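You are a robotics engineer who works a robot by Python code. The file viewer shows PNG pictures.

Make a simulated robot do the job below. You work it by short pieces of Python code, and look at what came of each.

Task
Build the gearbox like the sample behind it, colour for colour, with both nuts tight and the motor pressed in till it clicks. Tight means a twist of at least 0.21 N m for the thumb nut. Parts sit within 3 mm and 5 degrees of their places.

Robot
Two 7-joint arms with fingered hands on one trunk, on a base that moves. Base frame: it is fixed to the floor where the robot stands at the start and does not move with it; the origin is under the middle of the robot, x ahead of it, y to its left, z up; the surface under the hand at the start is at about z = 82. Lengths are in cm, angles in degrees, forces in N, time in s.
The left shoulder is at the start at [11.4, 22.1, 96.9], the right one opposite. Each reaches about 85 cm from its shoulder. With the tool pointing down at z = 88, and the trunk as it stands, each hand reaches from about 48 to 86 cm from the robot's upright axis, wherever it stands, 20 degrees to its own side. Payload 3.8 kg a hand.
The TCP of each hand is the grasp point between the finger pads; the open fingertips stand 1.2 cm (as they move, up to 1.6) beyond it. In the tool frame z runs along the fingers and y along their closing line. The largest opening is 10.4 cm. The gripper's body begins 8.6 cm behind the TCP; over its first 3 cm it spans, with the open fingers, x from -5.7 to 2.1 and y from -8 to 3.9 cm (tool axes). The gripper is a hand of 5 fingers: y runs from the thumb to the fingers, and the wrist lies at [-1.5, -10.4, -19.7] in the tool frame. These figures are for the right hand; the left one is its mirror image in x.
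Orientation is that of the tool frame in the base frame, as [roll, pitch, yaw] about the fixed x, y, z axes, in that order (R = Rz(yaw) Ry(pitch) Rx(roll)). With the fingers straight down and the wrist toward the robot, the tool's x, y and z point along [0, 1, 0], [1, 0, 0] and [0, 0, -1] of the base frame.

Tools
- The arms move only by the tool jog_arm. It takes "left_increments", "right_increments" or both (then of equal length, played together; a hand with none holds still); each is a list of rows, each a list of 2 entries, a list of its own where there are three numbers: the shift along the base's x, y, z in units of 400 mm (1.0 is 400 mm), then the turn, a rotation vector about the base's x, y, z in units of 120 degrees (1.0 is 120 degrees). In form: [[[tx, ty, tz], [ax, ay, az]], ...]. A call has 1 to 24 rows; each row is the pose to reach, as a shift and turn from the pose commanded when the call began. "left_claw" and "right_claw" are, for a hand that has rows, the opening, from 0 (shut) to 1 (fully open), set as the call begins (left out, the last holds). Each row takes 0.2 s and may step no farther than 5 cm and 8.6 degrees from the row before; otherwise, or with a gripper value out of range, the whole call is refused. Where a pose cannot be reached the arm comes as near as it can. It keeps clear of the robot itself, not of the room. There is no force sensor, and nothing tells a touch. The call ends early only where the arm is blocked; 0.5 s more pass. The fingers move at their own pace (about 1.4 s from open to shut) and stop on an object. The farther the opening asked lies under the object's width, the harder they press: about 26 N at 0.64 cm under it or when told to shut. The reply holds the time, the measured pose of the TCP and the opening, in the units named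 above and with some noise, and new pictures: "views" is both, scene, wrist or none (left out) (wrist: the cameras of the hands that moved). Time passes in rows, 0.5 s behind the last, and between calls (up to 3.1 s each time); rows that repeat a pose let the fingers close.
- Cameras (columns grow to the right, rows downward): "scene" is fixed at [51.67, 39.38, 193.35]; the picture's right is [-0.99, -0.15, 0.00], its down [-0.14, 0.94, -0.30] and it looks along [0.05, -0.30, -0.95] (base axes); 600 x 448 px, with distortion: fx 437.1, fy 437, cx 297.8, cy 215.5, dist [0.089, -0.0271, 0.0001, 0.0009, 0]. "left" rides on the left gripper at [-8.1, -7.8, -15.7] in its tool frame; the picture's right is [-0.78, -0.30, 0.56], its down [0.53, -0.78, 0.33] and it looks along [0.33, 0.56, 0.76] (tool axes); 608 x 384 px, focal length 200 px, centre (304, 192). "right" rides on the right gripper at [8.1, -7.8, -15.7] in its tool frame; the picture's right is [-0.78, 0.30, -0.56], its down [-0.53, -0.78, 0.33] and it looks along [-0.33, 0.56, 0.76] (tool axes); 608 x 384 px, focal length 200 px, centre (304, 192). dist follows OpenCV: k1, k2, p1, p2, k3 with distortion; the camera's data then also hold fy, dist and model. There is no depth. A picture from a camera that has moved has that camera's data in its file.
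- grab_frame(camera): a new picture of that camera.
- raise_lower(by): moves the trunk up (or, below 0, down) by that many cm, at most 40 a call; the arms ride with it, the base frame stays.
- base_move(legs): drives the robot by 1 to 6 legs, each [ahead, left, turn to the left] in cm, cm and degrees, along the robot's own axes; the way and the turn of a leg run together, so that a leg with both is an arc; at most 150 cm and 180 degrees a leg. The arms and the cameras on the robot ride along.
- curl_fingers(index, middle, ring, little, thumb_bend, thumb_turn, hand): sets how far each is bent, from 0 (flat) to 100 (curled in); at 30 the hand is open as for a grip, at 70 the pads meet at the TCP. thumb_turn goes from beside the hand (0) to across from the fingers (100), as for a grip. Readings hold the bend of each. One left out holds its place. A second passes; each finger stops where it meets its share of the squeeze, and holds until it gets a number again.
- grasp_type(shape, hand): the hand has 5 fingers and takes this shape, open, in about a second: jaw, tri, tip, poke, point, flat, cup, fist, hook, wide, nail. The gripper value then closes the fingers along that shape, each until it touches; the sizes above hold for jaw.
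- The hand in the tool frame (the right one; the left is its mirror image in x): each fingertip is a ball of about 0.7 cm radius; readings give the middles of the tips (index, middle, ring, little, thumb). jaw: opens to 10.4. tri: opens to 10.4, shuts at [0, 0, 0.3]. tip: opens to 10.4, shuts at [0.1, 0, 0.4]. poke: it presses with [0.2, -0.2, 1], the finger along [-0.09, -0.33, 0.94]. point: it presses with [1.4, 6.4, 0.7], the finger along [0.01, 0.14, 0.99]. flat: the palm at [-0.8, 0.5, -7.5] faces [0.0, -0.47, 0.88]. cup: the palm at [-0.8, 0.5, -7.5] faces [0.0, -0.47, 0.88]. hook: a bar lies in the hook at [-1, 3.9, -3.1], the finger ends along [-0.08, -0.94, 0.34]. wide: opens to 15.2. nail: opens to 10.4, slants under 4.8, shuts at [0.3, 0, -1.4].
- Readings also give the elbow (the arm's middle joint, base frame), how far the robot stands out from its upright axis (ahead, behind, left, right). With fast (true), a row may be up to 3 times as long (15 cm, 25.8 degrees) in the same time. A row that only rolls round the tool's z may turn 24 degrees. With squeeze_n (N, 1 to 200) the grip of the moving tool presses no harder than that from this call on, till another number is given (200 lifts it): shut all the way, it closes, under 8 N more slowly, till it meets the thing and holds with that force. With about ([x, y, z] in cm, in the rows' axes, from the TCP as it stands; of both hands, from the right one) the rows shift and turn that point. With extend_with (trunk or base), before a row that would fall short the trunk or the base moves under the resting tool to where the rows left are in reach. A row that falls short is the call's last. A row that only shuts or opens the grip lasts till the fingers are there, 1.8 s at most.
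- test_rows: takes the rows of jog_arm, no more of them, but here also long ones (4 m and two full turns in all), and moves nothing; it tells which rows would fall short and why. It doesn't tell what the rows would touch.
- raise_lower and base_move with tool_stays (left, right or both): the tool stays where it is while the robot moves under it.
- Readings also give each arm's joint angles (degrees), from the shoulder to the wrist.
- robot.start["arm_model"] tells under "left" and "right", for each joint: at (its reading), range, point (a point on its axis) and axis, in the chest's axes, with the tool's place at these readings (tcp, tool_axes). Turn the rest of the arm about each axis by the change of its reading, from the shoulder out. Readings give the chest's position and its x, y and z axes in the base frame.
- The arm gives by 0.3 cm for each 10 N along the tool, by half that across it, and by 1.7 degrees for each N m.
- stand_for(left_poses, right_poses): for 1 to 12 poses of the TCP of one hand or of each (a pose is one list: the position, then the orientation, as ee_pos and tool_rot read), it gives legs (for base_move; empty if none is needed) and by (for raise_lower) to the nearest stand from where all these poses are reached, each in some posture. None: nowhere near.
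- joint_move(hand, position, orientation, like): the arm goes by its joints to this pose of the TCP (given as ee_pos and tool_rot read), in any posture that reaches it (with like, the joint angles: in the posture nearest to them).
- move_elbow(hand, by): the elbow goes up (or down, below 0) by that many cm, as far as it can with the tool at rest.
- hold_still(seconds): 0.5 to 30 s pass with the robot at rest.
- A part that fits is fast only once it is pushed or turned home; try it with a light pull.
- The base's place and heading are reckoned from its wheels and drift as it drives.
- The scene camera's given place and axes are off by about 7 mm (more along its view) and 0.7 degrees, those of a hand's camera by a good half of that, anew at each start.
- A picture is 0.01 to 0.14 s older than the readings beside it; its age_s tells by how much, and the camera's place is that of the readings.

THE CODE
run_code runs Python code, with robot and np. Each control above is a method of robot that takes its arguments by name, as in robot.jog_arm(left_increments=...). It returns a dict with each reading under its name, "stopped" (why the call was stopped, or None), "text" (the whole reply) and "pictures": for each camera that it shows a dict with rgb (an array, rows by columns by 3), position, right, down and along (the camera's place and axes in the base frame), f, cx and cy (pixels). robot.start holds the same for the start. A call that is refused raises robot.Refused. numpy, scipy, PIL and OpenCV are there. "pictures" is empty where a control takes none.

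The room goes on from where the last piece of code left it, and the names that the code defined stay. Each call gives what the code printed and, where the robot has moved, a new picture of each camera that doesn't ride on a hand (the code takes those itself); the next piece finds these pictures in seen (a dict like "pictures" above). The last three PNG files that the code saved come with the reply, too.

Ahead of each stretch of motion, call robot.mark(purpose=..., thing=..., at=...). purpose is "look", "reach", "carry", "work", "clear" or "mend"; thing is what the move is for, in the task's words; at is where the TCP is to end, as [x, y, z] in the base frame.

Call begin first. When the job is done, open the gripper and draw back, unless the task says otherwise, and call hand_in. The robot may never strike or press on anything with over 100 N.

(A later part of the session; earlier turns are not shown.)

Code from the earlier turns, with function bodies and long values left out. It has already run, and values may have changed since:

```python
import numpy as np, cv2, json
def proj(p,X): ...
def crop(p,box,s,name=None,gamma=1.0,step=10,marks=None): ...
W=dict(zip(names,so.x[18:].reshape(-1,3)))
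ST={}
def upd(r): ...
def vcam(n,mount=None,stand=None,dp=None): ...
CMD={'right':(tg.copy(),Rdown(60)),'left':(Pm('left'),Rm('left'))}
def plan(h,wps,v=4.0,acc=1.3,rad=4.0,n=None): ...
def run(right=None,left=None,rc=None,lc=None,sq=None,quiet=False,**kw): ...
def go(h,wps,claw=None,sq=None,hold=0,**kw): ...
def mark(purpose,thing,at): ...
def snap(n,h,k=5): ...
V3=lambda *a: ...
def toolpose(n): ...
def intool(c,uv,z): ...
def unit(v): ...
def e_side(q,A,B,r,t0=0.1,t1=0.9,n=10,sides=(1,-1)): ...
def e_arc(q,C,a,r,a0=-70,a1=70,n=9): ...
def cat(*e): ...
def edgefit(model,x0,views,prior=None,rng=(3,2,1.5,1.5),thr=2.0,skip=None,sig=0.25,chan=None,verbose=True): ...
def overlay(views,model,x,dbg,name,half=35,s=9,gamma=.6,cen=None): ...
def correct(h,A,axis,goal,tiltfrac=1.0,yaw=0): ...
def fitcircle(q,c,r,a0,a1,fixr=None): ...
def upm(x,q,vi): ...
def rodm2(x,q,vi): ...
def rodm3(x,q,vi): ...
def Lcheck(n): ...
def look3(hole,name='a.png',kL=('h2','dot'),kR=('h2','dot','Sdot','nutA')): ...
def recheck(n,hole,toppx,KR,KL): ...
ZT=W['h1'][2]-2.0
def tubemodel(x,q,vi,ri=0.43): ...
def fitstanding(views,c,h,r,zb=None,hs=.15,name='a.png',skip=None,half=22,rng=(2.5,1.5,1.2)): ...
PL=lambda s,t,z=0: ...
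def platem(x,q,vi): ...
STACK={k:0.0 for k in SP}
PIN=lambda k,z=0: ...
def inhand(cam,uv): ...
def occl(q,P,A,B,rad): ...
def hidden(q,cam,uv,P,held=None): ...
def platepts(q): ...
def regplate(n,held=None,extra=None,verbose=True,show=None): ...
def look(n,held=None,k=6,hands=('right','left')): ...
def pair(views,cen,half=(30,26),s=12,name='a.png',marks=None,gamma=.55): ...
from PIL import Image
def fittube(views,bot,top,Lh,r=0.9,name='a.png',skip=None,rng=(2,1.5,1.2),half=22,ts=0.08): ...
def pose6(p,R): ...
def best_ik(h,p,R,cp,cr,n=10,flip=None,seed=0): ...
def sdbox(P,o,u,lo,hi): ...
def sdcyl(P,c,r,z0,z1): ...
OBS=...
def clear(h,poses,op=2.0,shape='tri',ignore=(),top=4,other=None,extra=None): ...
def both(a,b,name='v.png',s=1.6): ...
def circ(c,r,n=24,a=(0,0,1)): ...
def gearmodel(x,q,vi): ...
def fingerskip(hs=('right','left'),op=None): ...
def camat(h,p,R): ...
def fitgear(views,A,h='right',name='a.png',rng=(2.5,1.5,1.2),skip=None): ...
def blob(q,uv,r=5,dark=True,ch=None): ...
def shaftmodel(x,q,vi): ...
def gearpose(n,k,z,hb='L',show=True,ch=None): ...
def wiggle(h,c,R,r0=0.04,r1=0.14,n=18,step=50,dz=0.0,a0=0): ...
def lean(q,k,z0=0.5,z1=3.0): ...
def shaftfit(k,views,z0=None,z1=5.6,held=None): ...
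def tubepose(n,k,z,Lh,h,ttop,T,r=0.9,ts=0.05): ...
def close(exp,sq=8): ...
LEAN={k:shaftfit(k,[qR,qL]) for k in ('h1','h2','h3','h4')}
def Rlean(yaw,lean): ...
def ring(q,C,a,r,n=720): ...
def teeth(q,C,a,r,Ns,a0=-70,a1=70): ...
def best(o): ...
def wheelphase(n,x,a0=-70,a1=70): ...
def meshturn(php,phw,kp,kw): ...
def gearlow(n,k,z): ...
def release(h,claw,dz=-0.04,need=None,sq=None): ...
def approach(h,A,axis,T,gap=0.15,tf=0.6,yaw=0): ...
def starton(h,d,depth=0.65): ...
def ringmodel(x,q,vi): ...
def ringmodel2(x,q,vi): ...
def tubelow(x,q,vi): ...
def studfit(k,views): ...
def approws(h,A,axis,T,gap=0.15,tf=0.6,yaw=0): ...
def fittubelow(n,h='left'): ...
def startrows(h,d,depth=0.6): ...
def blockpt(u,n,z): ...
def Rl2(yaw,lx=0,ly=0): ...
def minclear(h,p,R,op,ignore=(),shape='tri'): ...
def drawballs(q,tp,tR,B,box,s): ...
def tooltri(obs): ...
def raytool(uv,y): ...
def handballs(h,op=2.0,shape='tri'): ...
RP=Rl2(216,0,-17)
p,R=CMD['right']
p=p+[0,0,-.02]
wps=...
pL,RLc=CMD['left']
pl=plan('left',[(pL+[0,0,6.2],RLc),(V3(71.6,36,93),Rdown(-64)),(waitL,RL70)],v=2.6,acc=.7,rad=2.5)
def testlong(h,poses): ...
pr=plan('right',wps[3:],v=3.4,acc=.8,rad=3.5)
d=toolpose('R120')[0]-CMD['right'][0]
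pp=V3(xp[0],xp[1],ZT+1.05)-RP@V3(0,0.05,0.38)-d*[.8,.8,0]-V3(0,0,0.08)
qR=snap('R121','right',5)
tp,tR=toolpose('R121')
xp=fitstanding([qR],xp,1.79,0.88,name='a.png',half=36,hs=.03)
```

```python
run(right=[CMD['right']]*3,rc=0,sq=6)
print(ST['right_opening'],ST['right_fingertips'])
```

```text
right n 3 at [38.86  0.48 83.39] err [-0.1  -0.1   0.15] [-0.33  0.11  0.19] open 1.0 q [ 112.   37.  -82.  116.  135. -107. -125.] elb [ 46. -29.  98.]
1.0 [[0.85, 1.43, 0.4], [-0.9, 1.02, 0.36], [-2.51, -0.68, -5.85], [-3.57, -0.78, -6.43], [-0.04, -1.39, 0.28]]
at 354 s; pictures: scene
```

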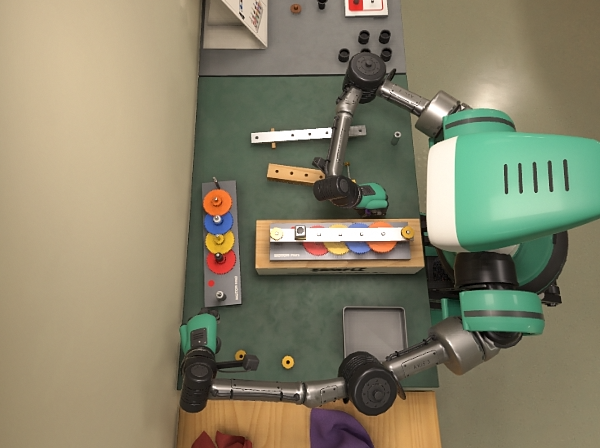

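```python
qa=snap('R122','right',4)
p,R=CMD['right']; OBS.pop('purR',None)
mark('carry','purple spacer',PIN('h2',8.5))
go('right',[(p+[0.1,-0.1,0.8],R),(p-R[:,2]*3.2,R)],v=.8,acc=.22,rad=.5)
print(ST['right_opening'],ST['right_fingertips'])
qR=snap('R123','right',5)
Image.fromarray(np.hstack([crop(qa,(270,200,330,260),10,None,0.6),crop(qR,(270,200,330,260),10,None,0.6)])).save('a.png')
```

```text
right n 8 at [39.46 -0.13 86.27] err [-0.05  0.05 -0.03] [-0.06  0.08  0.03] open 0.87 q [ 116.   38.  -80.  115.  139. -109. -125.] elb [ 45. -30. 100.]
0.87 [[0.85, 1.43, 0.4], [-0.9, 1.02, 0.36], [-2.56, -0.46, -6.32], [-3.68, -0.57, -6.9], [-0.04, -1.39, 0.28]]
at 356 s; pictures: scene, a.png
```

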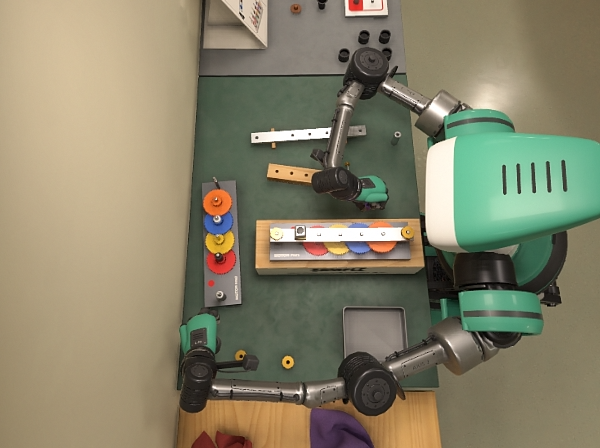

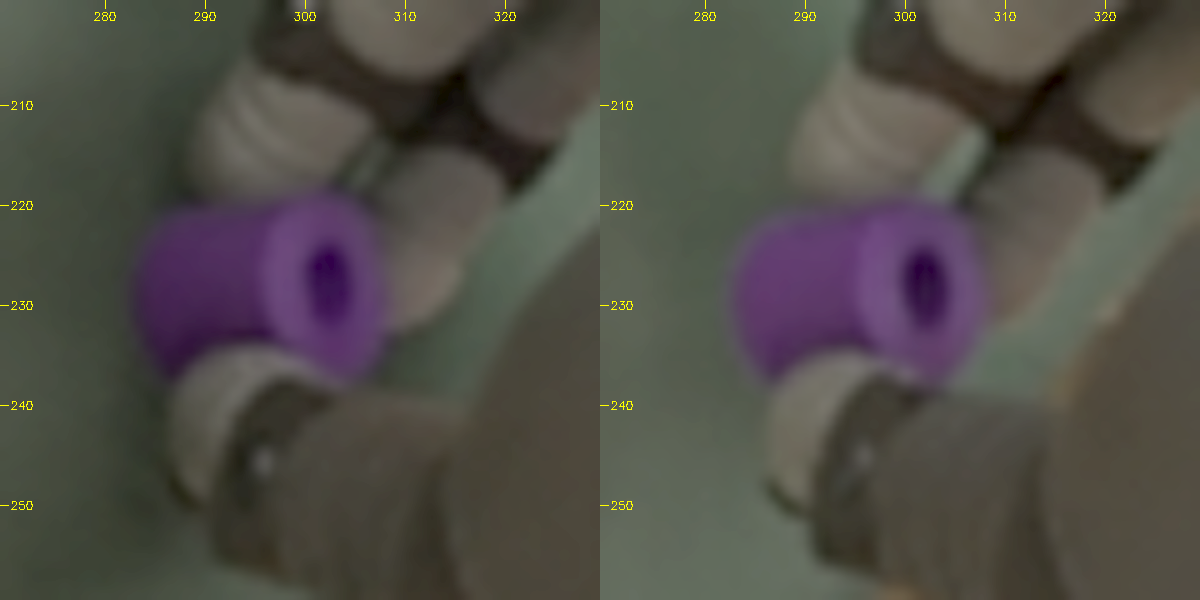

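```python
TT=intool('R',np.array([302.2,228.2]),-0.3); print(TT)
RH=Rl2(30,0,-17); T2=PIN('h2',6.1)+V3(0.02,0.04,0)
hr=T2+[0,0,1.1+1.79]-RH@TT-V3(-0.05,0.08,0.08)
p,R=CMD['right']
pr1=plan('right',[(V3(43,-3.5,90.3),Rl2(200,0,-15)),(V3(58,-7,92.5),Rl2(122,0,-14))],v=4.3,acc=1.1,rad=3.5)
sv=CMD['right']; CMD['right']=pr1[-1]
pr2=plan('right',[(V3(73,-1,95),Rl2(55,0,-17)),(V3(hr[0],hr[1],95),RH),(hr,RH)],v=4.3,acc=.9,rad=2.2); CMD['right']=sv
print(len(pr1),len(pr2))
ex=np.array([[0.2,0,1,.9]])
clear('right',pr1+pr2,1.8,ignore=('table',),extra=ex,other=[CMD['left']],top=7); clear('right',[(hr-[0,0,4.35],RH)],3.0,ignore=('table','h2'),other=[CMD['left']],top=5)
testlong('right',pr1+pr2)
```

```text
[ 0.03 -0.06 -0.3 ]
17 18
  clear right h2 0.7 @34 [0.2, 0.0, 1.0]; motor 0.8 @1 [0.2, 0.0, 1.0]; block 2.8 @0 [-3.7, -0.4, -5.2]; h3 3.3 @30 [0.2, 0.0, 1.0]; h1 3.6 @34 [0.8, 1.6, 0.4]; splate 3.6 @0 [-3.7, -1.2, -5.6]; smotor 4.3 @29 [8.5, -8.5, -16.7]
  clear right sbar 2.4 @0 [-1.5, -8.6, -17.9]; h1 2.9 @0 [0.9, 3.9, -2.5]; h3 3.2 @0 [-2.6, 1.1, -3.3]; smotor 3.9 @0 [-1.5, -10.4, -19.7]; wall 4.0 @0 [-0.9, 4.2, -3.3]
every row is in reach
at 356 s; pictures: scene
```

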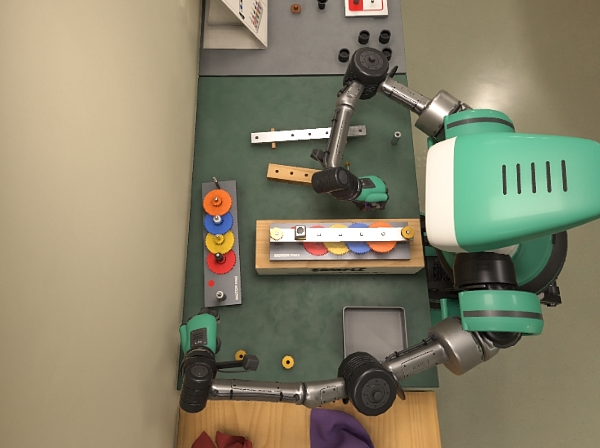

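```python
pr1=plan('right',[(V3(40.3,-1,89.3),Rl2(212,0,-16)),(V3(45,-4,90.5),Rl2(192,0,-15)),(V3(58,-7,92.5),Rl2(122,0,-14))],v=4.3,acc=1.1,rad=3)
clear('right',pr1,1.8,ignore=('table',),extra=ex)
run(right=pr1); run(right=pr2)
x=tubepose('124','h2',7.2,1.79,'right',TT,T2,ts=0.15)
qR,qL=vcam('R124'),vcam('L124'); both(qR,qL)
for k in ('h1','h2','h3','h4'): LEAN[k]=shaftfit(k,[qR,qL],held=(PIN('h2',7),PIN('h2',9),1.1),z1=5.8)
```

```text
clear right motor 1.0 @0 [0.2, 0.0, 1.0]; block 2.9 @0 [-3.8, 0.3, -4.8]; splate 3.5 @0 [-3.7, -1.2, -5.6]; sgears 4.3 @0 [-3.7, -1.2, -5.6]
right n 17 at [58.03 -6.92 92.55] err [0.03 0.08 0.05] [-0.02  0.22  0.02] open 0.97 q [126.  61. -84. 100. 132. -83. -74.] elb [ 38. -39. 102.]
right n 18 at [75.78 14.65 92.52] err [-0.04  0.   -0.02] [ 0.05 -0.08  0.03] open 1.02 q [ 136.    5. -104.   59.   84.  -69.   29.] elb [ 46. -14. 109.]
R124 dp [ 0.03 -0.04  0.01 -0.02 -0.05  0.05] n 82
L124 dp [-0.03 -0.02  0.05 -0.06  0.08  0.09] n 76
fit [75.852, 14.508, 90.939, -0.073, 0.086, 1.72, 0.895] sd [0.026, 0.021, 0.022, 0.016, 0.015, 0.022, 0.011] n [29, 35] med 0.19 px
top [ 0.02 -0.07  2.71] [[-0.3, 0.2], [-0.2, -0.0]] fit top [ 0.06 -0.14  2.64] bottom [ 0.19 -0.29  0.93] | tool top [-0.06 -0.   -0.08] tool-CMD [-0.16  0.11  0.09]
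h1 lean [-0.04  0.02] sd [0.01 0.01] [14, 25]
h2 lean [-0.1   0.09] sd [0.02 0.02] [25, 27]
h3 lean [0.04 0.1 ] sd [0.04 0.04] [12, 11]
h4 lean [ 0.03 -0.01] sd [0.1  0.11] [20, 0]
at 364 s; pictures: scene, a.png, v.png
```

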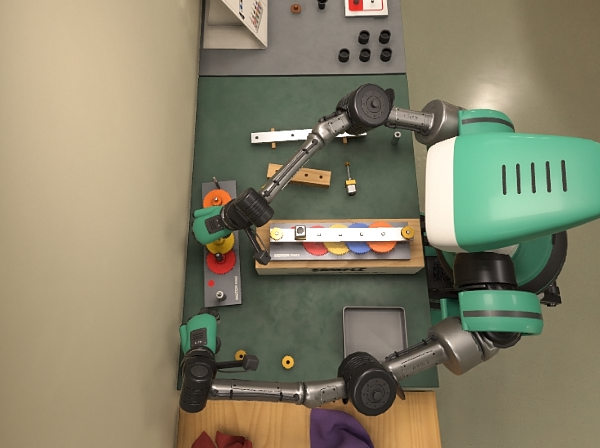

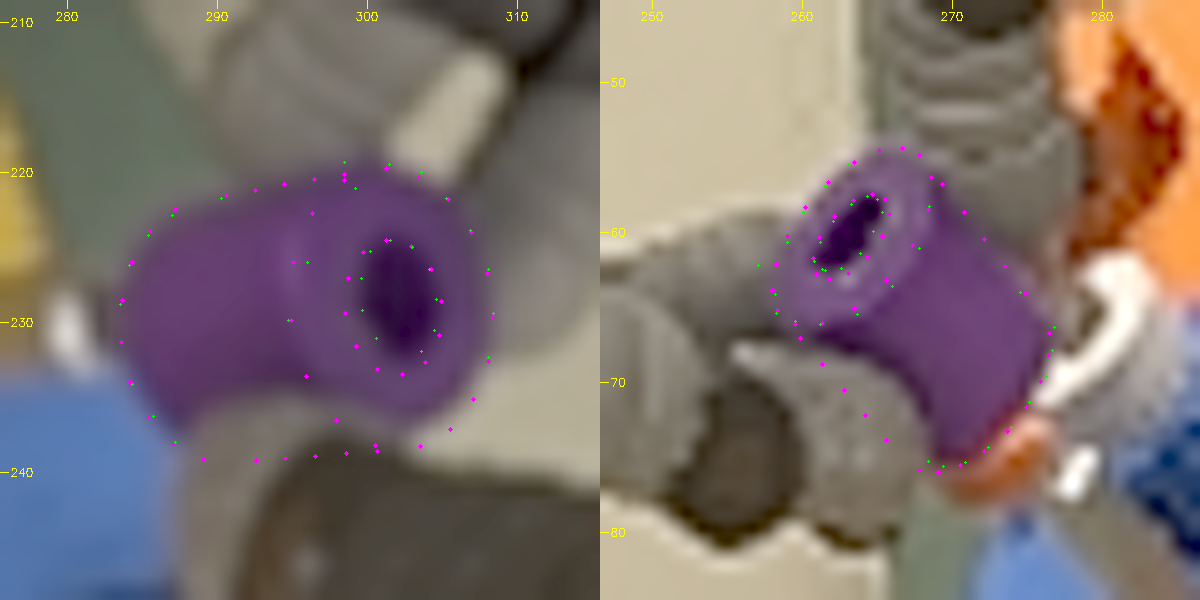

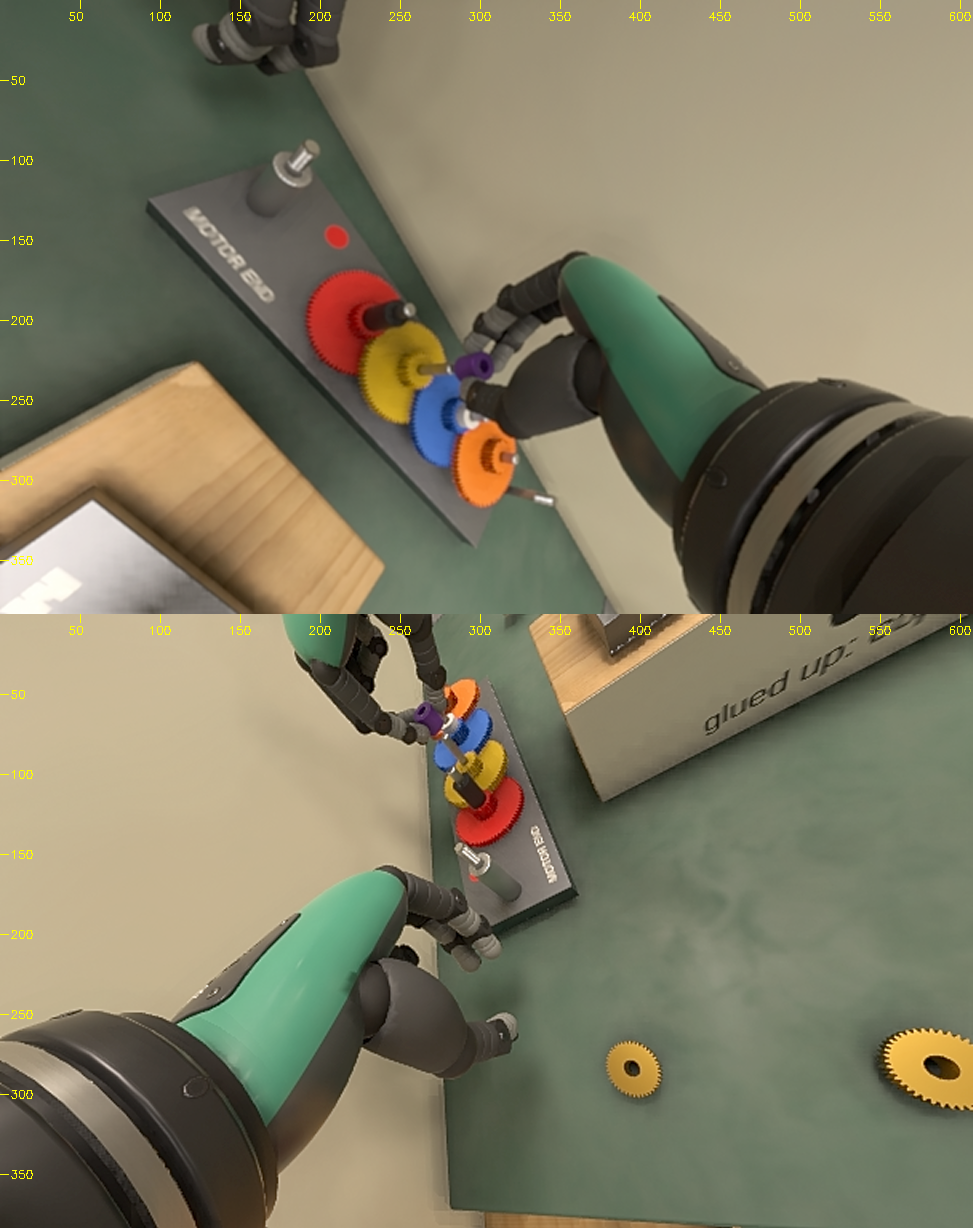

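```python
def m(x,q,vi): return e_side(q,PIN('h2',0)+[x[0],x[1],0],PIN('h2',6.05)+[x[0],x[1],0],.39,3.4/6.05,5.7/6.05,14)
x_,sd,dbg=edgefit(m,np.zeros(2),[qR,qL],thr=1,rng=(1.5,1,1)); 
T2=PIN('h2',6.1)+V3(x_[0]*1.1,x_[1]*1.1,0)
tp,tR=toolpose('R124'); TT=tR.T@(x[:3]+unit([x[3],x[4],1])*1.76-tp)
p1,R1=correct('right',x[:3],unit([x[3],x[4],1]),T2+[0,0,0.9],tiltfrac=0.85); print(p1-CMD['right'][0])
run(right=plan('right',[(p1,R1)],v=2,acc=1,n=2)+[(p1+[0,0,-.3],R1),(p1+[0,0,-.55],R1),(p1+[0,0,-.65],R1)])
x=tubepose('125','h2',6.35,1.78,'right',TT,T2,ts=0.1)
```

```text
fit [-0.083, 0.071] sd [0.017, 0.013] n [28, 27] med 0.17 px
[-0.2   0.21 -0.03]
right n 5 at [75.58 14.81 91.83] err [-0.04 -0.05 -0.03] [-0.12 -0.17  0.07] open 0.94 q [ 134.    7. -101.   58.   86.  -68.   28.] elb [ 46. -14. 108.]
R125 dp [-0.01 -0.02  0.02  0.02 -0.07 -0.  ] n 79
L125 dp [-0.01 -0.03  0.03 -0.06  0.04  0.1 ] n 72
fit [75.539, 14.866, 90.332, 0.007, 0.107, 1.799, 0.872] sd [0.021, 0.019, 0.019, 0.016, 0.012, 0.024, 0.01] n [30, 35] med 0.22 px
top [0.08 0.1  2.06] [[-0.1, 0.1], [-0.1, -0.0]] fit top [0.   0.22 2.11] bottom [-0.01  0.03  0.32] | tool top [-0.05  0.03 -0.12] tool-CMD [-0.03  0.09  0.07]
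at 365 s; pictures: scene, a.png
```

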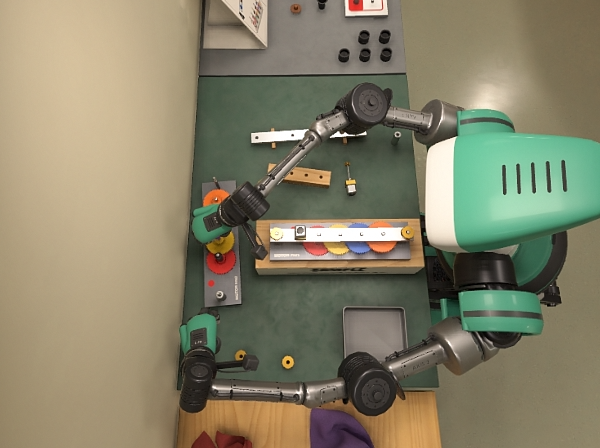

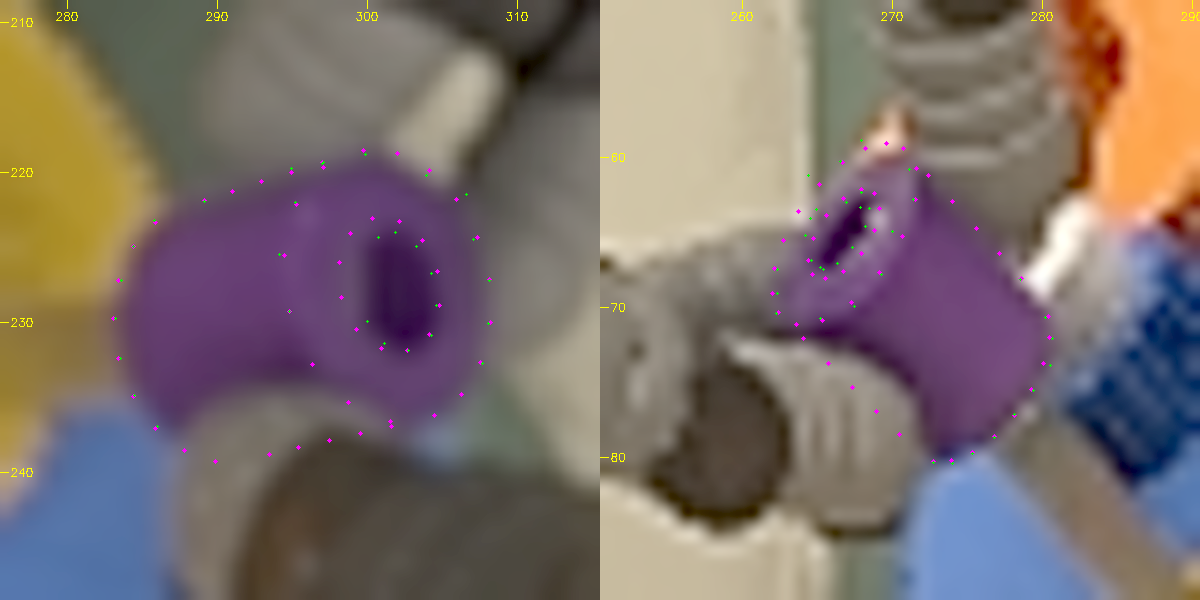

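```python
def silmodel(x,q,vi):
    A=x[:3]; a=unit([x[3],x[4],1]); B=A+a*1.79; r=x[5]
    return cat(e_side(q,A,B,r,0.1,0.9,6),e_arc(q,A,a,r,-80,80,11),e_arc(q,B,a,r,100,260,11))
pur=lambda im:(((im[...,0]+im[...,2])/2-im[...,1])/(im.mean(2)+30)*150).clip(8,45)[...,None]
vs=[vcam('R125'),vcam('L125')]
xs,sd,dbg=edgefit(silmodel,np.r_[T2+[0.04,0.01,0.3],0,0.04,.9],vs,prior=lambda x:np.r_[x[3:5]/.15,(x[5]-.9)/.03],thr=3,rng=(1.5,1.2,1),skip=fingerskip(('right',)),chan=pur)
overlay(vs,silmodel,xs,dbg,'a.png',half=18,s=16); print(xs[:3]-T2)
print(edgefit(m,np.zeros(2),vs,thr=1,rng=(1.5,1,1),skip=lambda q,vi,uv,P:P[:,2]>89.1)[0])
```

```text
fit [75.52, 14.86, 90.227, 0.101, 0.037, 0.83] sd [0.029, 0.027, 0.021, 0.029, 0.023, 0.009] n [20, 22] med 0.17 px
[-0.03  0.03  0.22]
fit [-0.065, 0.037] sd [0.019, 0.014] n [22, 22] med 0.18 px
[-0.06  0.04]
at 365 s; pictures: a.png
```

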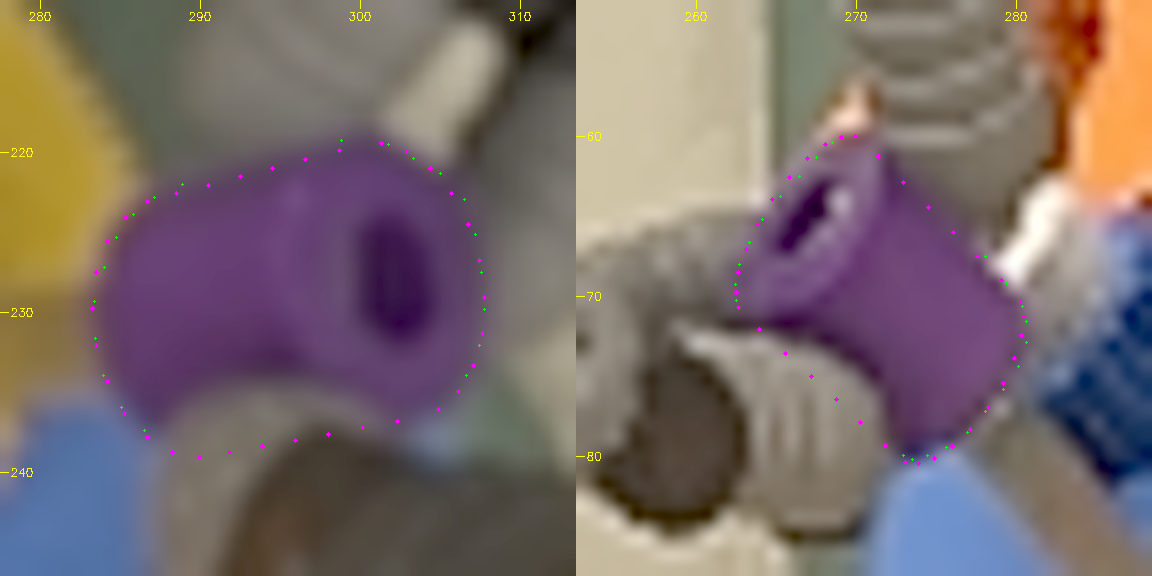

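```python
starton('right',(0.02,-0.05),0.58)
x=tubepose('126','h2',5.8,1.78,'right',TT,T2,ts=0.1)
```

```text
right n 4 at [75.48 14.71 91.42] err [-0.16 -0.1   0.14] [-0.12 -0.17 -0.13] open 1.04 q [ 133.    7. -102.   59.   86.  -67.   29.] elb [ 46. -15. 108.]
R126 dp [ 0.04 -0.04 -0.03 -0.02 -0.01  0.1 ] n 80
L126 dp [0.01 0.02 0.06 0.07 0.01 0.08] n 72
fit [75.436, 14.813, 90.019, -0.029, 0.104, 1.734, 0.933] sd [0.045, 0.032, 0.024, 0.022, 0.02, 0.026, 0.014] n [28, 35] med 0.25 px
top [-0.14  0.15  1.71] [[-0.1, 0.0], [-0.1, -0.0]] fit top [-0.16  0.16  1.73] bottom [-0.12 -0.02  0.01] | tool top [ 0.11 -0.08 -0.28] tool-CMD [-0.08  0.07  0.18]
at 367 s; pictures: scene, a.png
```

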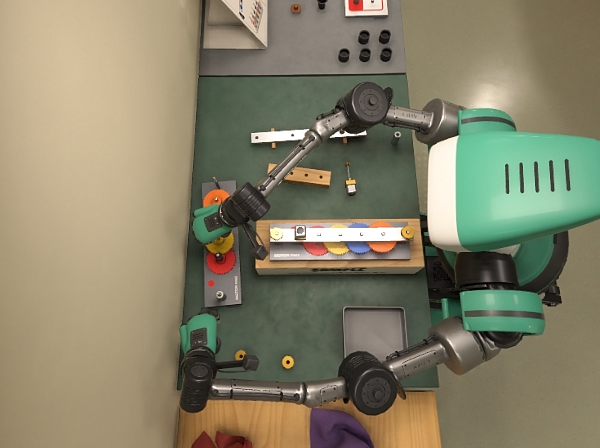

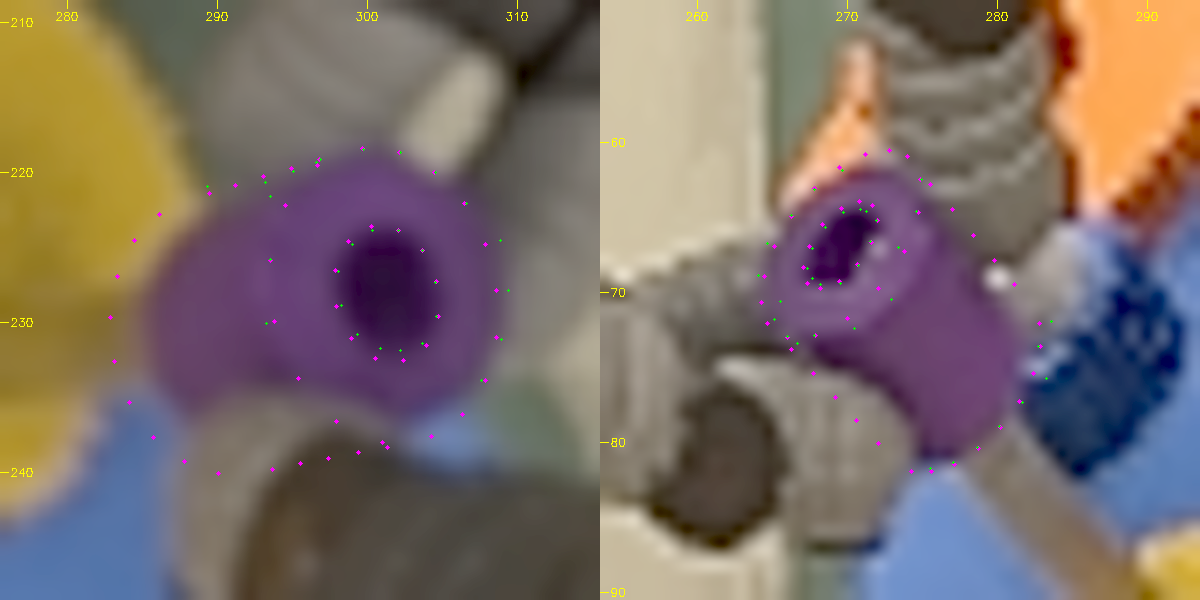

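```python
vs=[vcam('R126'),vcam('L126')]
top=T2+V3(-0.14,0.15,1.71)
for t0 in ((-0.15,0.2),(-0.1,0.3)):
    a=unit([t0[0],t0[1],1])
    x=fittube(vs,top-a*1.79,top,1.79,r=0.87,skip=fingerskip(('right',)),half=18,ts=0.5,rng=(1.5,1.2,1.0)); print(x[:3]-T2)
    xs,sd,dbg=edgefit(silmodel,np.r_[x[:5],.85],vs,prior=lambda x:np.r_[x[3:5]/.5,(x[5]-.85)/.02],thr=3,rng=(1.5,1.2,1),skip=fingerskip(('right',)),chan=pur); print(xs[:3]-T2)
overlay(vs,silmodel,xs,dbg,'b.png',half=18,s=16)
print(edgefit(m,np.zeros(2),vs,thr=1,rng=(1.5,1,1),skip=lambda q,vi,uv,P:P[:,2]>89.1)[0], -CMD['right'][1][:,2])
```

```text
fit [75.734, 14.698, 90.035, -0.203, 0.187, 1.718, 0.895] sd [0.028, 0.027, 0.026, 0.019, 0.019, 0.035, 0.011] n [32, 35] med 0.21 px
[ 0.18 -0.14  0.03]
fit [75.704, 14.572, 89.973, -0.159, 0.277, 0.864] sd [0.042, 0.025, 0.021, 0.038, 0.017, 0.012] n [22, 18] med 0.17 px
[ 0.15 -0.26 -0.03]
fit [75.745, 14.69, 90.022, -0.209, 0.193, 1.739, 0.889] sd [0.028, 0.024, 0.026, 0.019, 0.018, 0.034, 0.011] n [33, 34] med 0.22 px
[ 0.19 -0.14  0.01]
fit [75.704, 14.572, 89.973, -0.159, 0.277, 0.864] sd [0.042, 0.025, 0.021, 0.038, 0.017, 0.012] n [22, 18] med 0.17 px
[ 0.15 -0.26 -0.03]
fit [0.042, -0.015] sd [0.018, 0.017] n [22, 22] med 0.18 px
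[ 0.04 -0.01] [-0.09  0.18  0.98]
at 367 s; pictures: a.png, b.png
```

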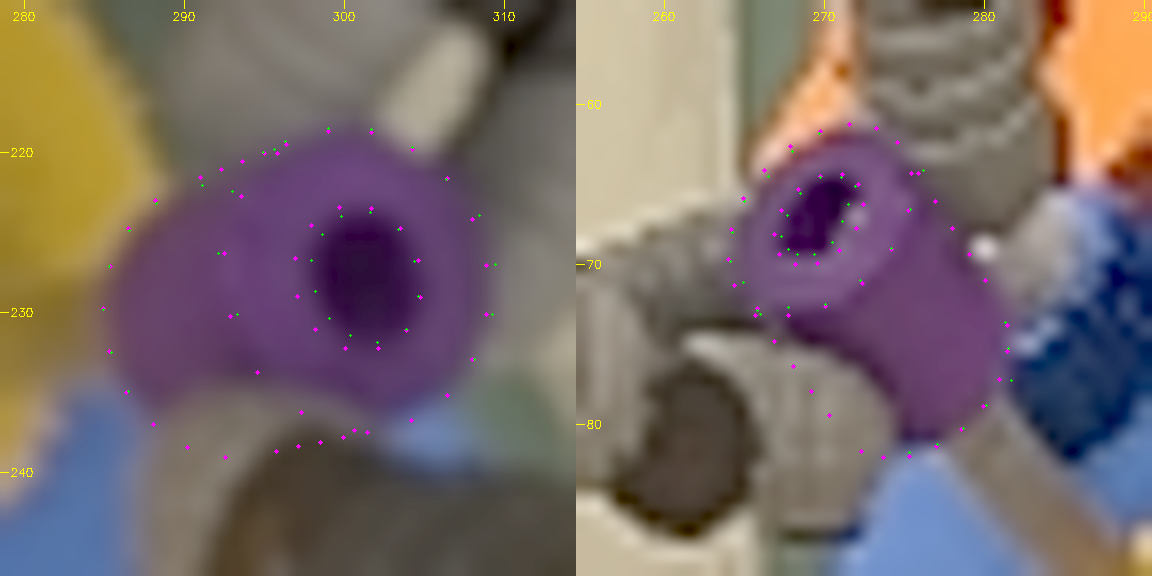

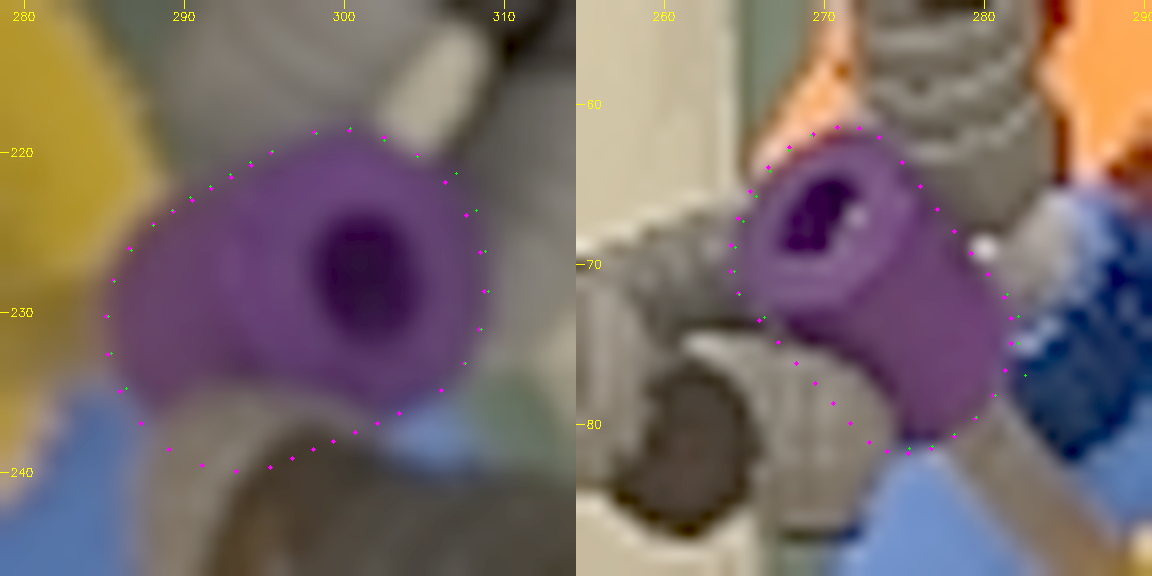

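```python
A=T2+V3(0.165,-0.2,0.0); a=unit([-0.17,0.22,1])
tp,tR=toolpose('R126'); TT=tR.T@(A+a*1.78-tp)
T2=PIN('h2',6.1)+V3(0.03,0.0,0)
p,R=CMD['right']
p1,R1=correct('right',A-[0,0,.1],a,T2+[0,0,1.25],tiltfrac=0.92)
print(p1-p,-R1[:,2]); clear('right',[(p1,R1),(p1-[0,0,4.5],R1)],3,ignore=('table','h2'))
mark('mend','purple spacer',p1)
rows=plan('right',[(p+[0,0,0.8],R),(p1,R1)],v=2.6,acc=.9,rad=.5)+[(p1+[0,0,-.25],R1),(p1+[0,0,-.4],R1)]
run(right=rows)
x=tubepose('127','h2',7,1.78,'right',TT,T2,ts=0.1)
vs=[vcam('R127'),vcam('L127')]
xs,sd,dbg=edgefit(silmodel,np.r_[x[:5],.85],vs,prior=lambda x:np.r_[x[3:5]/.2,(x[5]-.85)/.02],thr=3,rng=(1.5,1.2,1),skip=fingerskip(('right',)),chan=pur); print(xs[:3]-T2)
overlay(vs,silmodel,xs,dbg,'b.png',half=18,s=16)
print(edgefit(m,np.zeros(2),vs,thr=1,rng=(1.5,1,1),skip=lambda q,vi,uv,P:occl(q,P,T2+[0,0,.9],T2+[0,0,2.6],1.0))[0])
```

```text
[ 0.17 -0.15  1.35] [ 0.06 -0.01  1.  ]
  clear right h3 2.0 @1 [-2.6, 0.3, -3.8]; h1 3.0 @1 [0.8, 2.2, 0.4]; wall 3.1 @0 [-4.7, 2.6, -8.9]; sbar 4.1 @1 [8.5, -8.5, -16.7]
right n 9 at [75.82 14.83 92.2 ] err [ 0.01  0.17 -0.04] [-0.01  0.22  0.02] open 1.0 q [129.  10. -94.  53.  94. -67.  24.] elb [ 47. -16. 106.]
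R127 dp [-0.02 -0.07 -0.02  0.01 -0.05  0.06] n 83
L127 dp [ 0.01 -0.03  0.08 -0.07  0.01  0.17] n 80
fit [75.713, 14.783, 90.766, -0.027, 0.049, 1.847, 0.898] sd [0.021, 0.017, 0.021, 0.014, 0.012, 0.024, 0.008] n [34, 32] med 0.17 px
top [0.02 0.02 2.53] [[-0.2, 0.2], [-0.2, 0.0]] fit top [-0.01  0.12  2.6 ] bottom [0.04 0.03 0.76] | tool top [ 0.07 -0.06 -0.2 ] tool-CMD [-0.04  0.09  0.1 ]
fit [75.665, 14.777, 90.624, 0.161, 0.025, 0.847] sd [0.032, 0.018, 0.016, 0.035, 0.018, 0.009] n [18, 22] med 0.14 px
[-0.01  0.02  0.62]
fit [0.115, -0.071] sd [0.018, 0.021] n [15, 28] med 0.29 px
[ 0.12 -0.07]
at 369 s; pictures: scene, a.png, b.png
```

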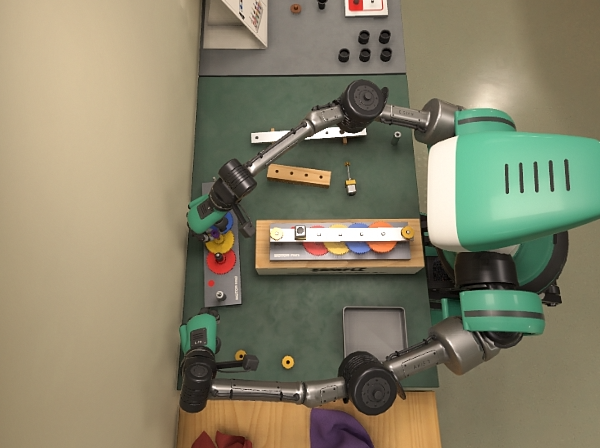

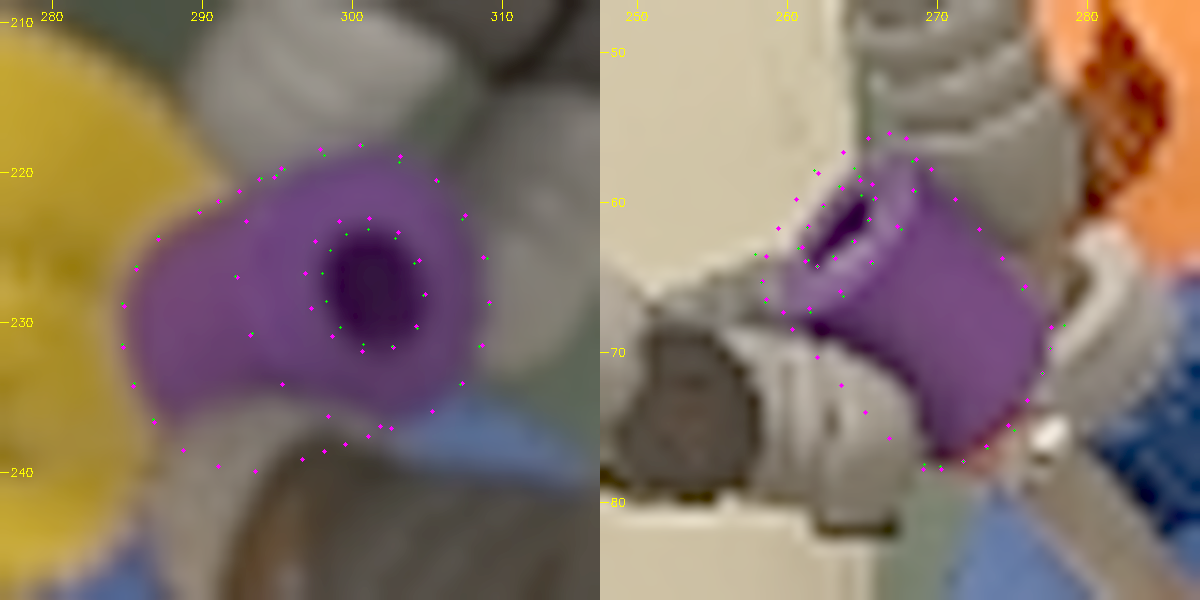

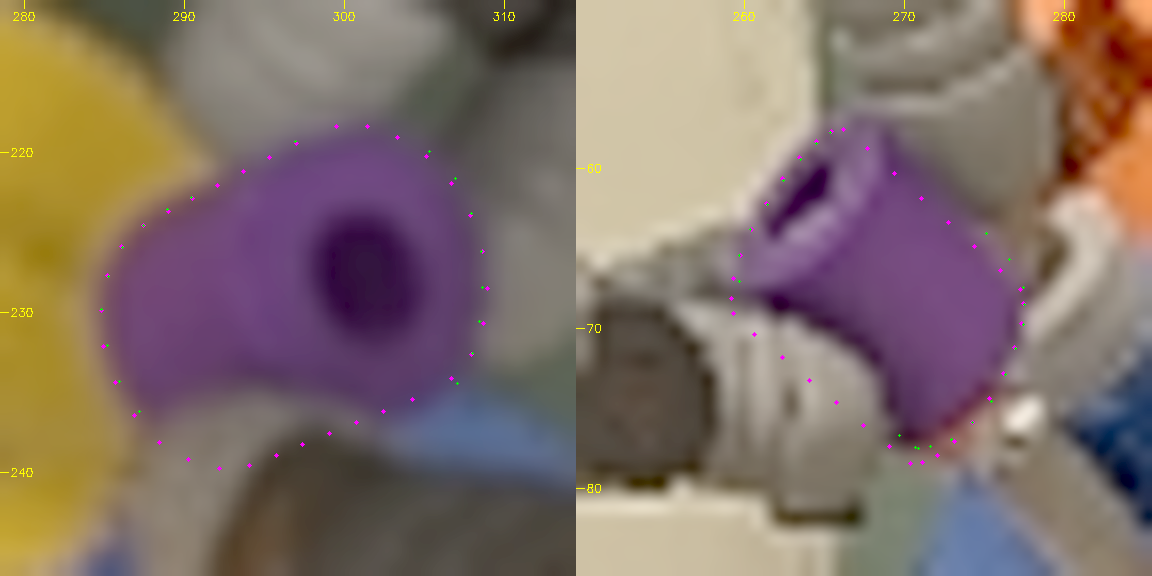

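```python
def m2(x,q,vi): return e_side(q,PIN('h2',0)+[x[0]*.5,x[1]*.5,0],PIN('h2',6.05)+[x[0],x[1],0],x[2+vi],3.2/6.05,5.7/6.05,14)
x_,sd,dbg=edgefit(m2,np.r_[0.1,-0.05,.39,.39],vs,prior=lambda x:(x[2:]-.39)/.03,thr=1,rng=(1.5,1,1),skip=lambda q,vi,uv,P:occl(q,P,T2+[0,0,.9],T2+[0,0,2.6],1.0))
overlay(vs,m2,x_,dbg,'a.png',half=16,s=19,gamma=.9,cen=PIN('h2',4.5))
```

```text
fit [0.151, -0.085, 0.452, 0.415] sd [0.017, 0.019, 0.012, 0.008] n [15, 28] med 0.11 px
at 369 s; pictures: a.png
```

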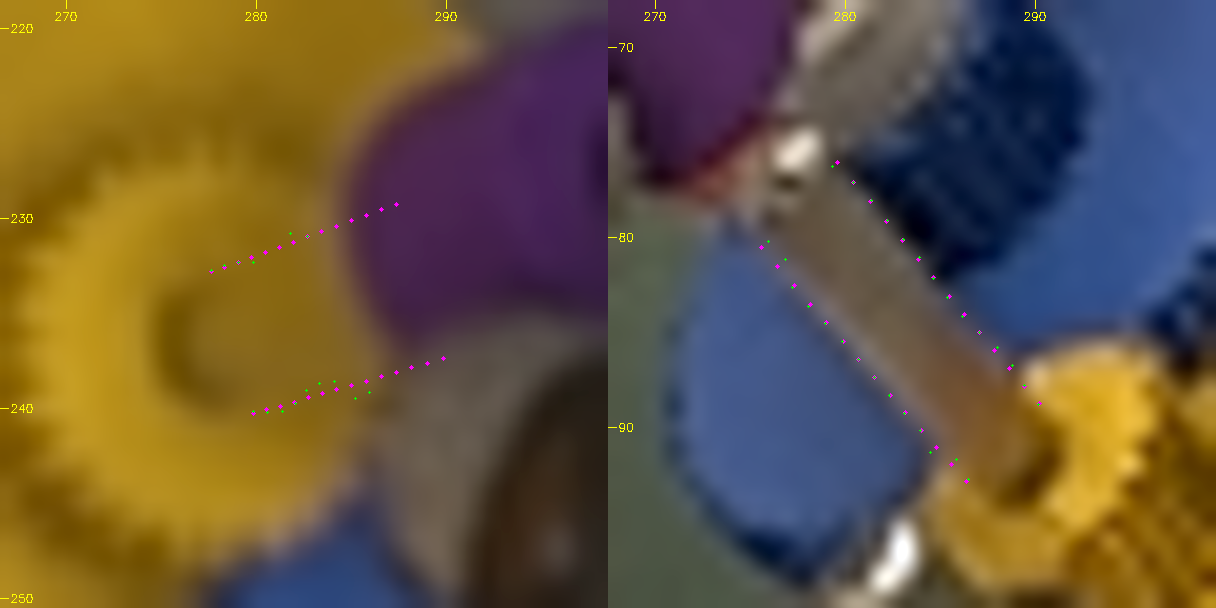

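```python
q=vs[1]; print(proj(q,PIN('h2',6.05)+[.13,-.08,0])-proj(q,PIN('h2',6.05)+[-.09,.08,0]), blob(q,(277.3,75.5),2,dark=False)-blob(vcam('L124'),(278.3,76.3),2,dark=False))
T2=PIN('h2',6.1)+V3(0.13,-0.08,0)
mark('carry','purple spacer',PIN('h2',4.3))
A=PIN('h2',6.1)+V3(0.055,0.025,0.7)
tp,tR=toolpose('R127'); TBm=tR.T@(A-tp)
approach('right',A,[0.02,0.03,1],T2,gap=0.16,tf=0)
x=tubepose('128','h2',6.3,1.78,'right',TT,T2,ts=0.06)
tp,tR=toolpose('R128'); print('by tool',tp+tR@TBm-T2)
```

```text
[-1.11 -0.02] [-0.79 -0.48]
move [ 0.07 -0.11 -0.54]
right n 4 at [75.93 14.68 91.53] err [ 0.05  0.13 -0.17] [-0.03 -0.14  0.1 ] open 1.0 q [128.  10. -95.  54.  94. -66.  24.] elb [ 47. -16. 106.]
R128 dp [ 0.07  0.01  0.07 -0.03  0.03  0.11] n 83
L128 dp [ 0.01 -0.01  0.06 -0.03  0.02  0.12] n 76
fit [75.812, 14.658, 90.247, -0.01, 0.03, 1.79, 0.899] sd [0.021, 0.015, 0.021, 0.014, 0.011, 0.023, 0.008] n [33, 35] med 0.20 px
top [ 0.04 -0.04  1.97] [[-0.2, 0.2], [-0.2, 0.0]] fit top [0.02 0.04 2.03] bottom [ 0.04 -0.02  0.24] | tool top [ 0.06 -0.05 -0.18] tool-CMD [-0.    0.05  0.1 ]
by tool [ 0.04 -0.04  0.16]
at 370 s; pictures: scene, a.png
```

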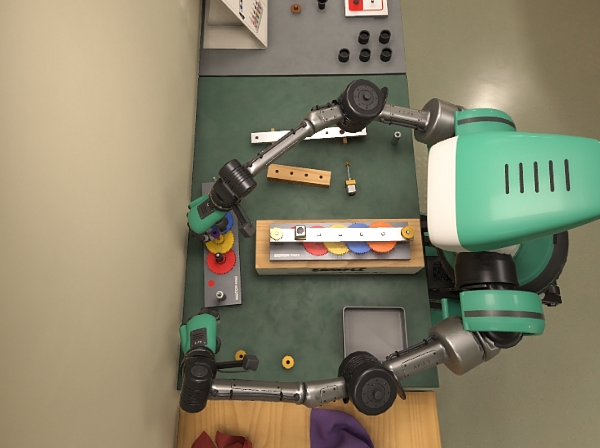

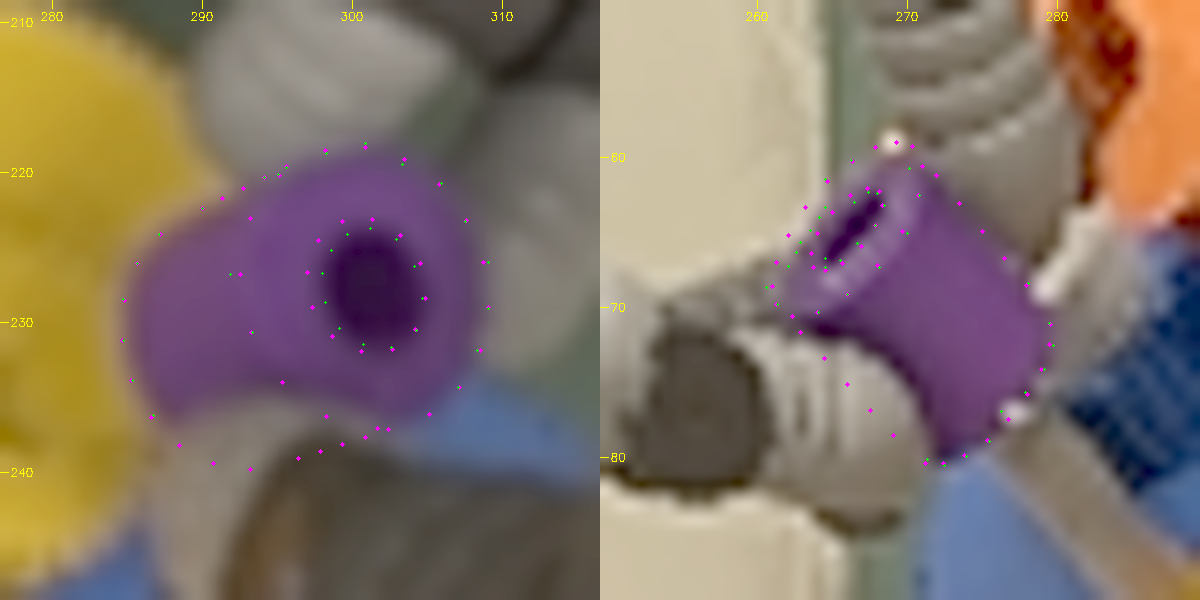

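```python
starton('right',(-0.025,0.02),0.5)
x=tubepose('129','h2',5.8,1.78,'right',TT,T2,ts=0.1)
tp,tR=toolpose('R129'); print('by tool',tp+tR@TBm-T2)
```

```text
right n 4 at [75.92 14.57 91.47] err [ 0.06 -0.    0.27] [ 0.14 -0.03  0.1 ] open 1.07 q [128.  10. -95.  55.  93. -66.  24.] elb [ 47. -16. 106.]
R129 dp [ 0.08 -0.06  0.1   0.02  0.07  0.03] n 83
L129 dp [ 0.   -0.01  0.05  0.    0.01  0.13] n 70
fit [75.777, 14.741, 90.017, -0.016, 0.007, 1.758, 0.884] sd [0.023, 0.021, 0.022, 0.016, 0.014, 0.023, 0.008] n [34, 34] med 0.28 px
top [-0.08  0.05  1.83] [[0.0, -0.0], [0.0, -0.0]] fit top [-0.02  0.08  1.77] bottom [0.   0.06 0.01] | tool top [ 0.12 -0.07 -0.33] tool-CMD [-0.06  0.09  0.3 ]
by tool [-0.04  0.01 -0.14]
at 371 s; pictures: scene, a.png
```

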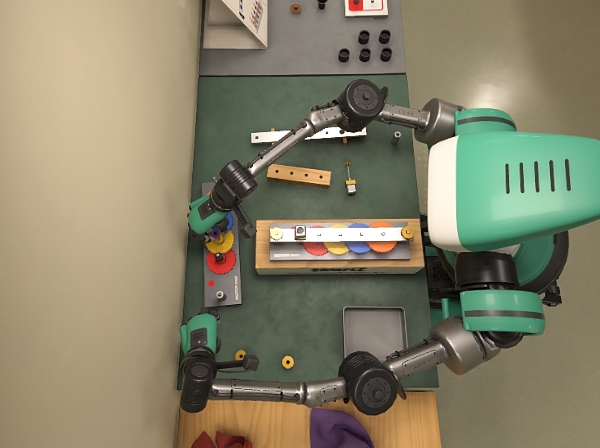

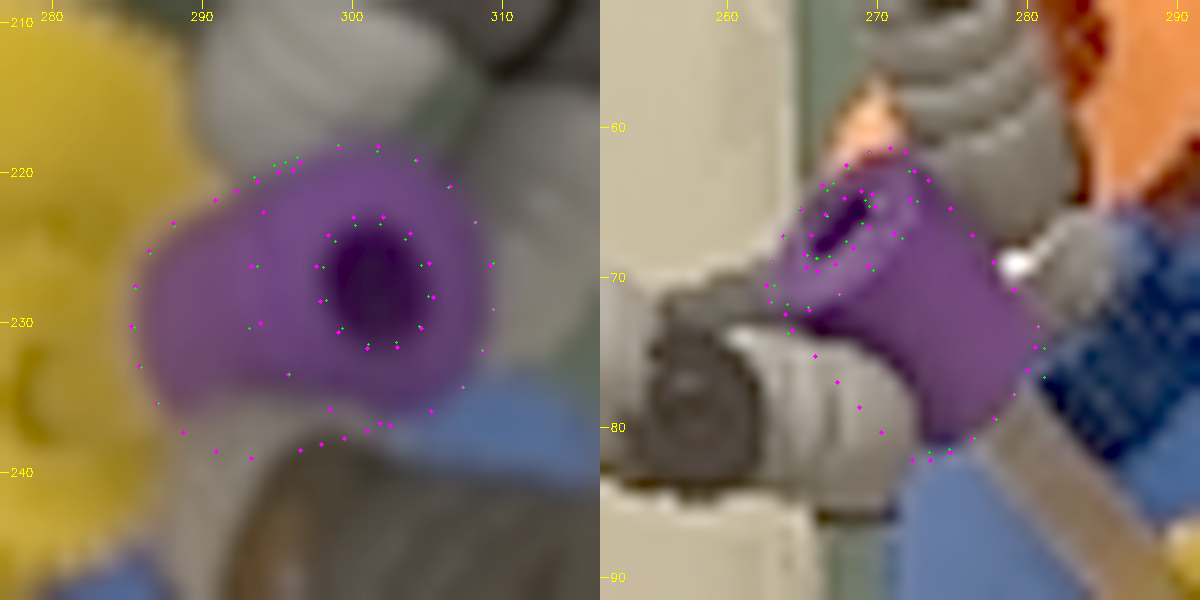

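```python
vs=[vcam('R129'),vcam('L129')]
x_,sd,dbg=edgefit(m2,np.r_[0.1,-0.05,.42,.41],vs,prior=lambda x:(x[2:]-.41)/.03,thr=1,rng=(1.5,1,1),skip=lambda q,vi,uv,P:occl(q,P,T2+[0,0,0],T2+[0,0,1.8],1.0))
S=PIN('h2',6.1)+[x_[0],x_[1],0]
def bm(x,q,vi):
    A=x[:3]; a=unit([x[3],x[4],1]); return cat(e_side(q,A,A+a*1.79,x[5],0.05,0.5,4),e_arc(q,A,a,x[5],-88,88,15))
xb,sd,dbg2=edgefit(bm,np.r_[S,0,0,.86],vs,prior=lambda x:np.r_[x[3:5]/.05,(x[5]-.86)/.02,(x[2]-S[2]-.02)/.04],thr=3,rng=(1.5,1.2,1),chan=pur,skip=fingerskip(('right',)))
print(xb[:3]-S)
ims=[]
for vi,q in enumerate(vs):
    c=proj(q,S).round().astype(int); ims.append(crop(q,(c[0]-14,c[1]-14,c[0]+14,c[1]+14),22,None,.8,marks=proj(q,np.vstack([circ(S,.88,28),m2(x_,q,vi)[0]])),step=5))
Image.fromarray(np.hstack(ims)).save('a.png')
```

```text
fit [0.095, -0.006, 0.449, 0.423] sd [0.017, 0.015, 0.01, 0.009] n [13, 21] med 0.09 px
fit [75.769, 14.645, 90.033, -0.056, 0.056, 0.884] sd [0.039, 0.03, 0.031, 0.046, 0.039, 0.03] n [12, 13] med 0.14 px
[ 0.03 -0.1   0.02]
at 371 s; pictures: a.png
```

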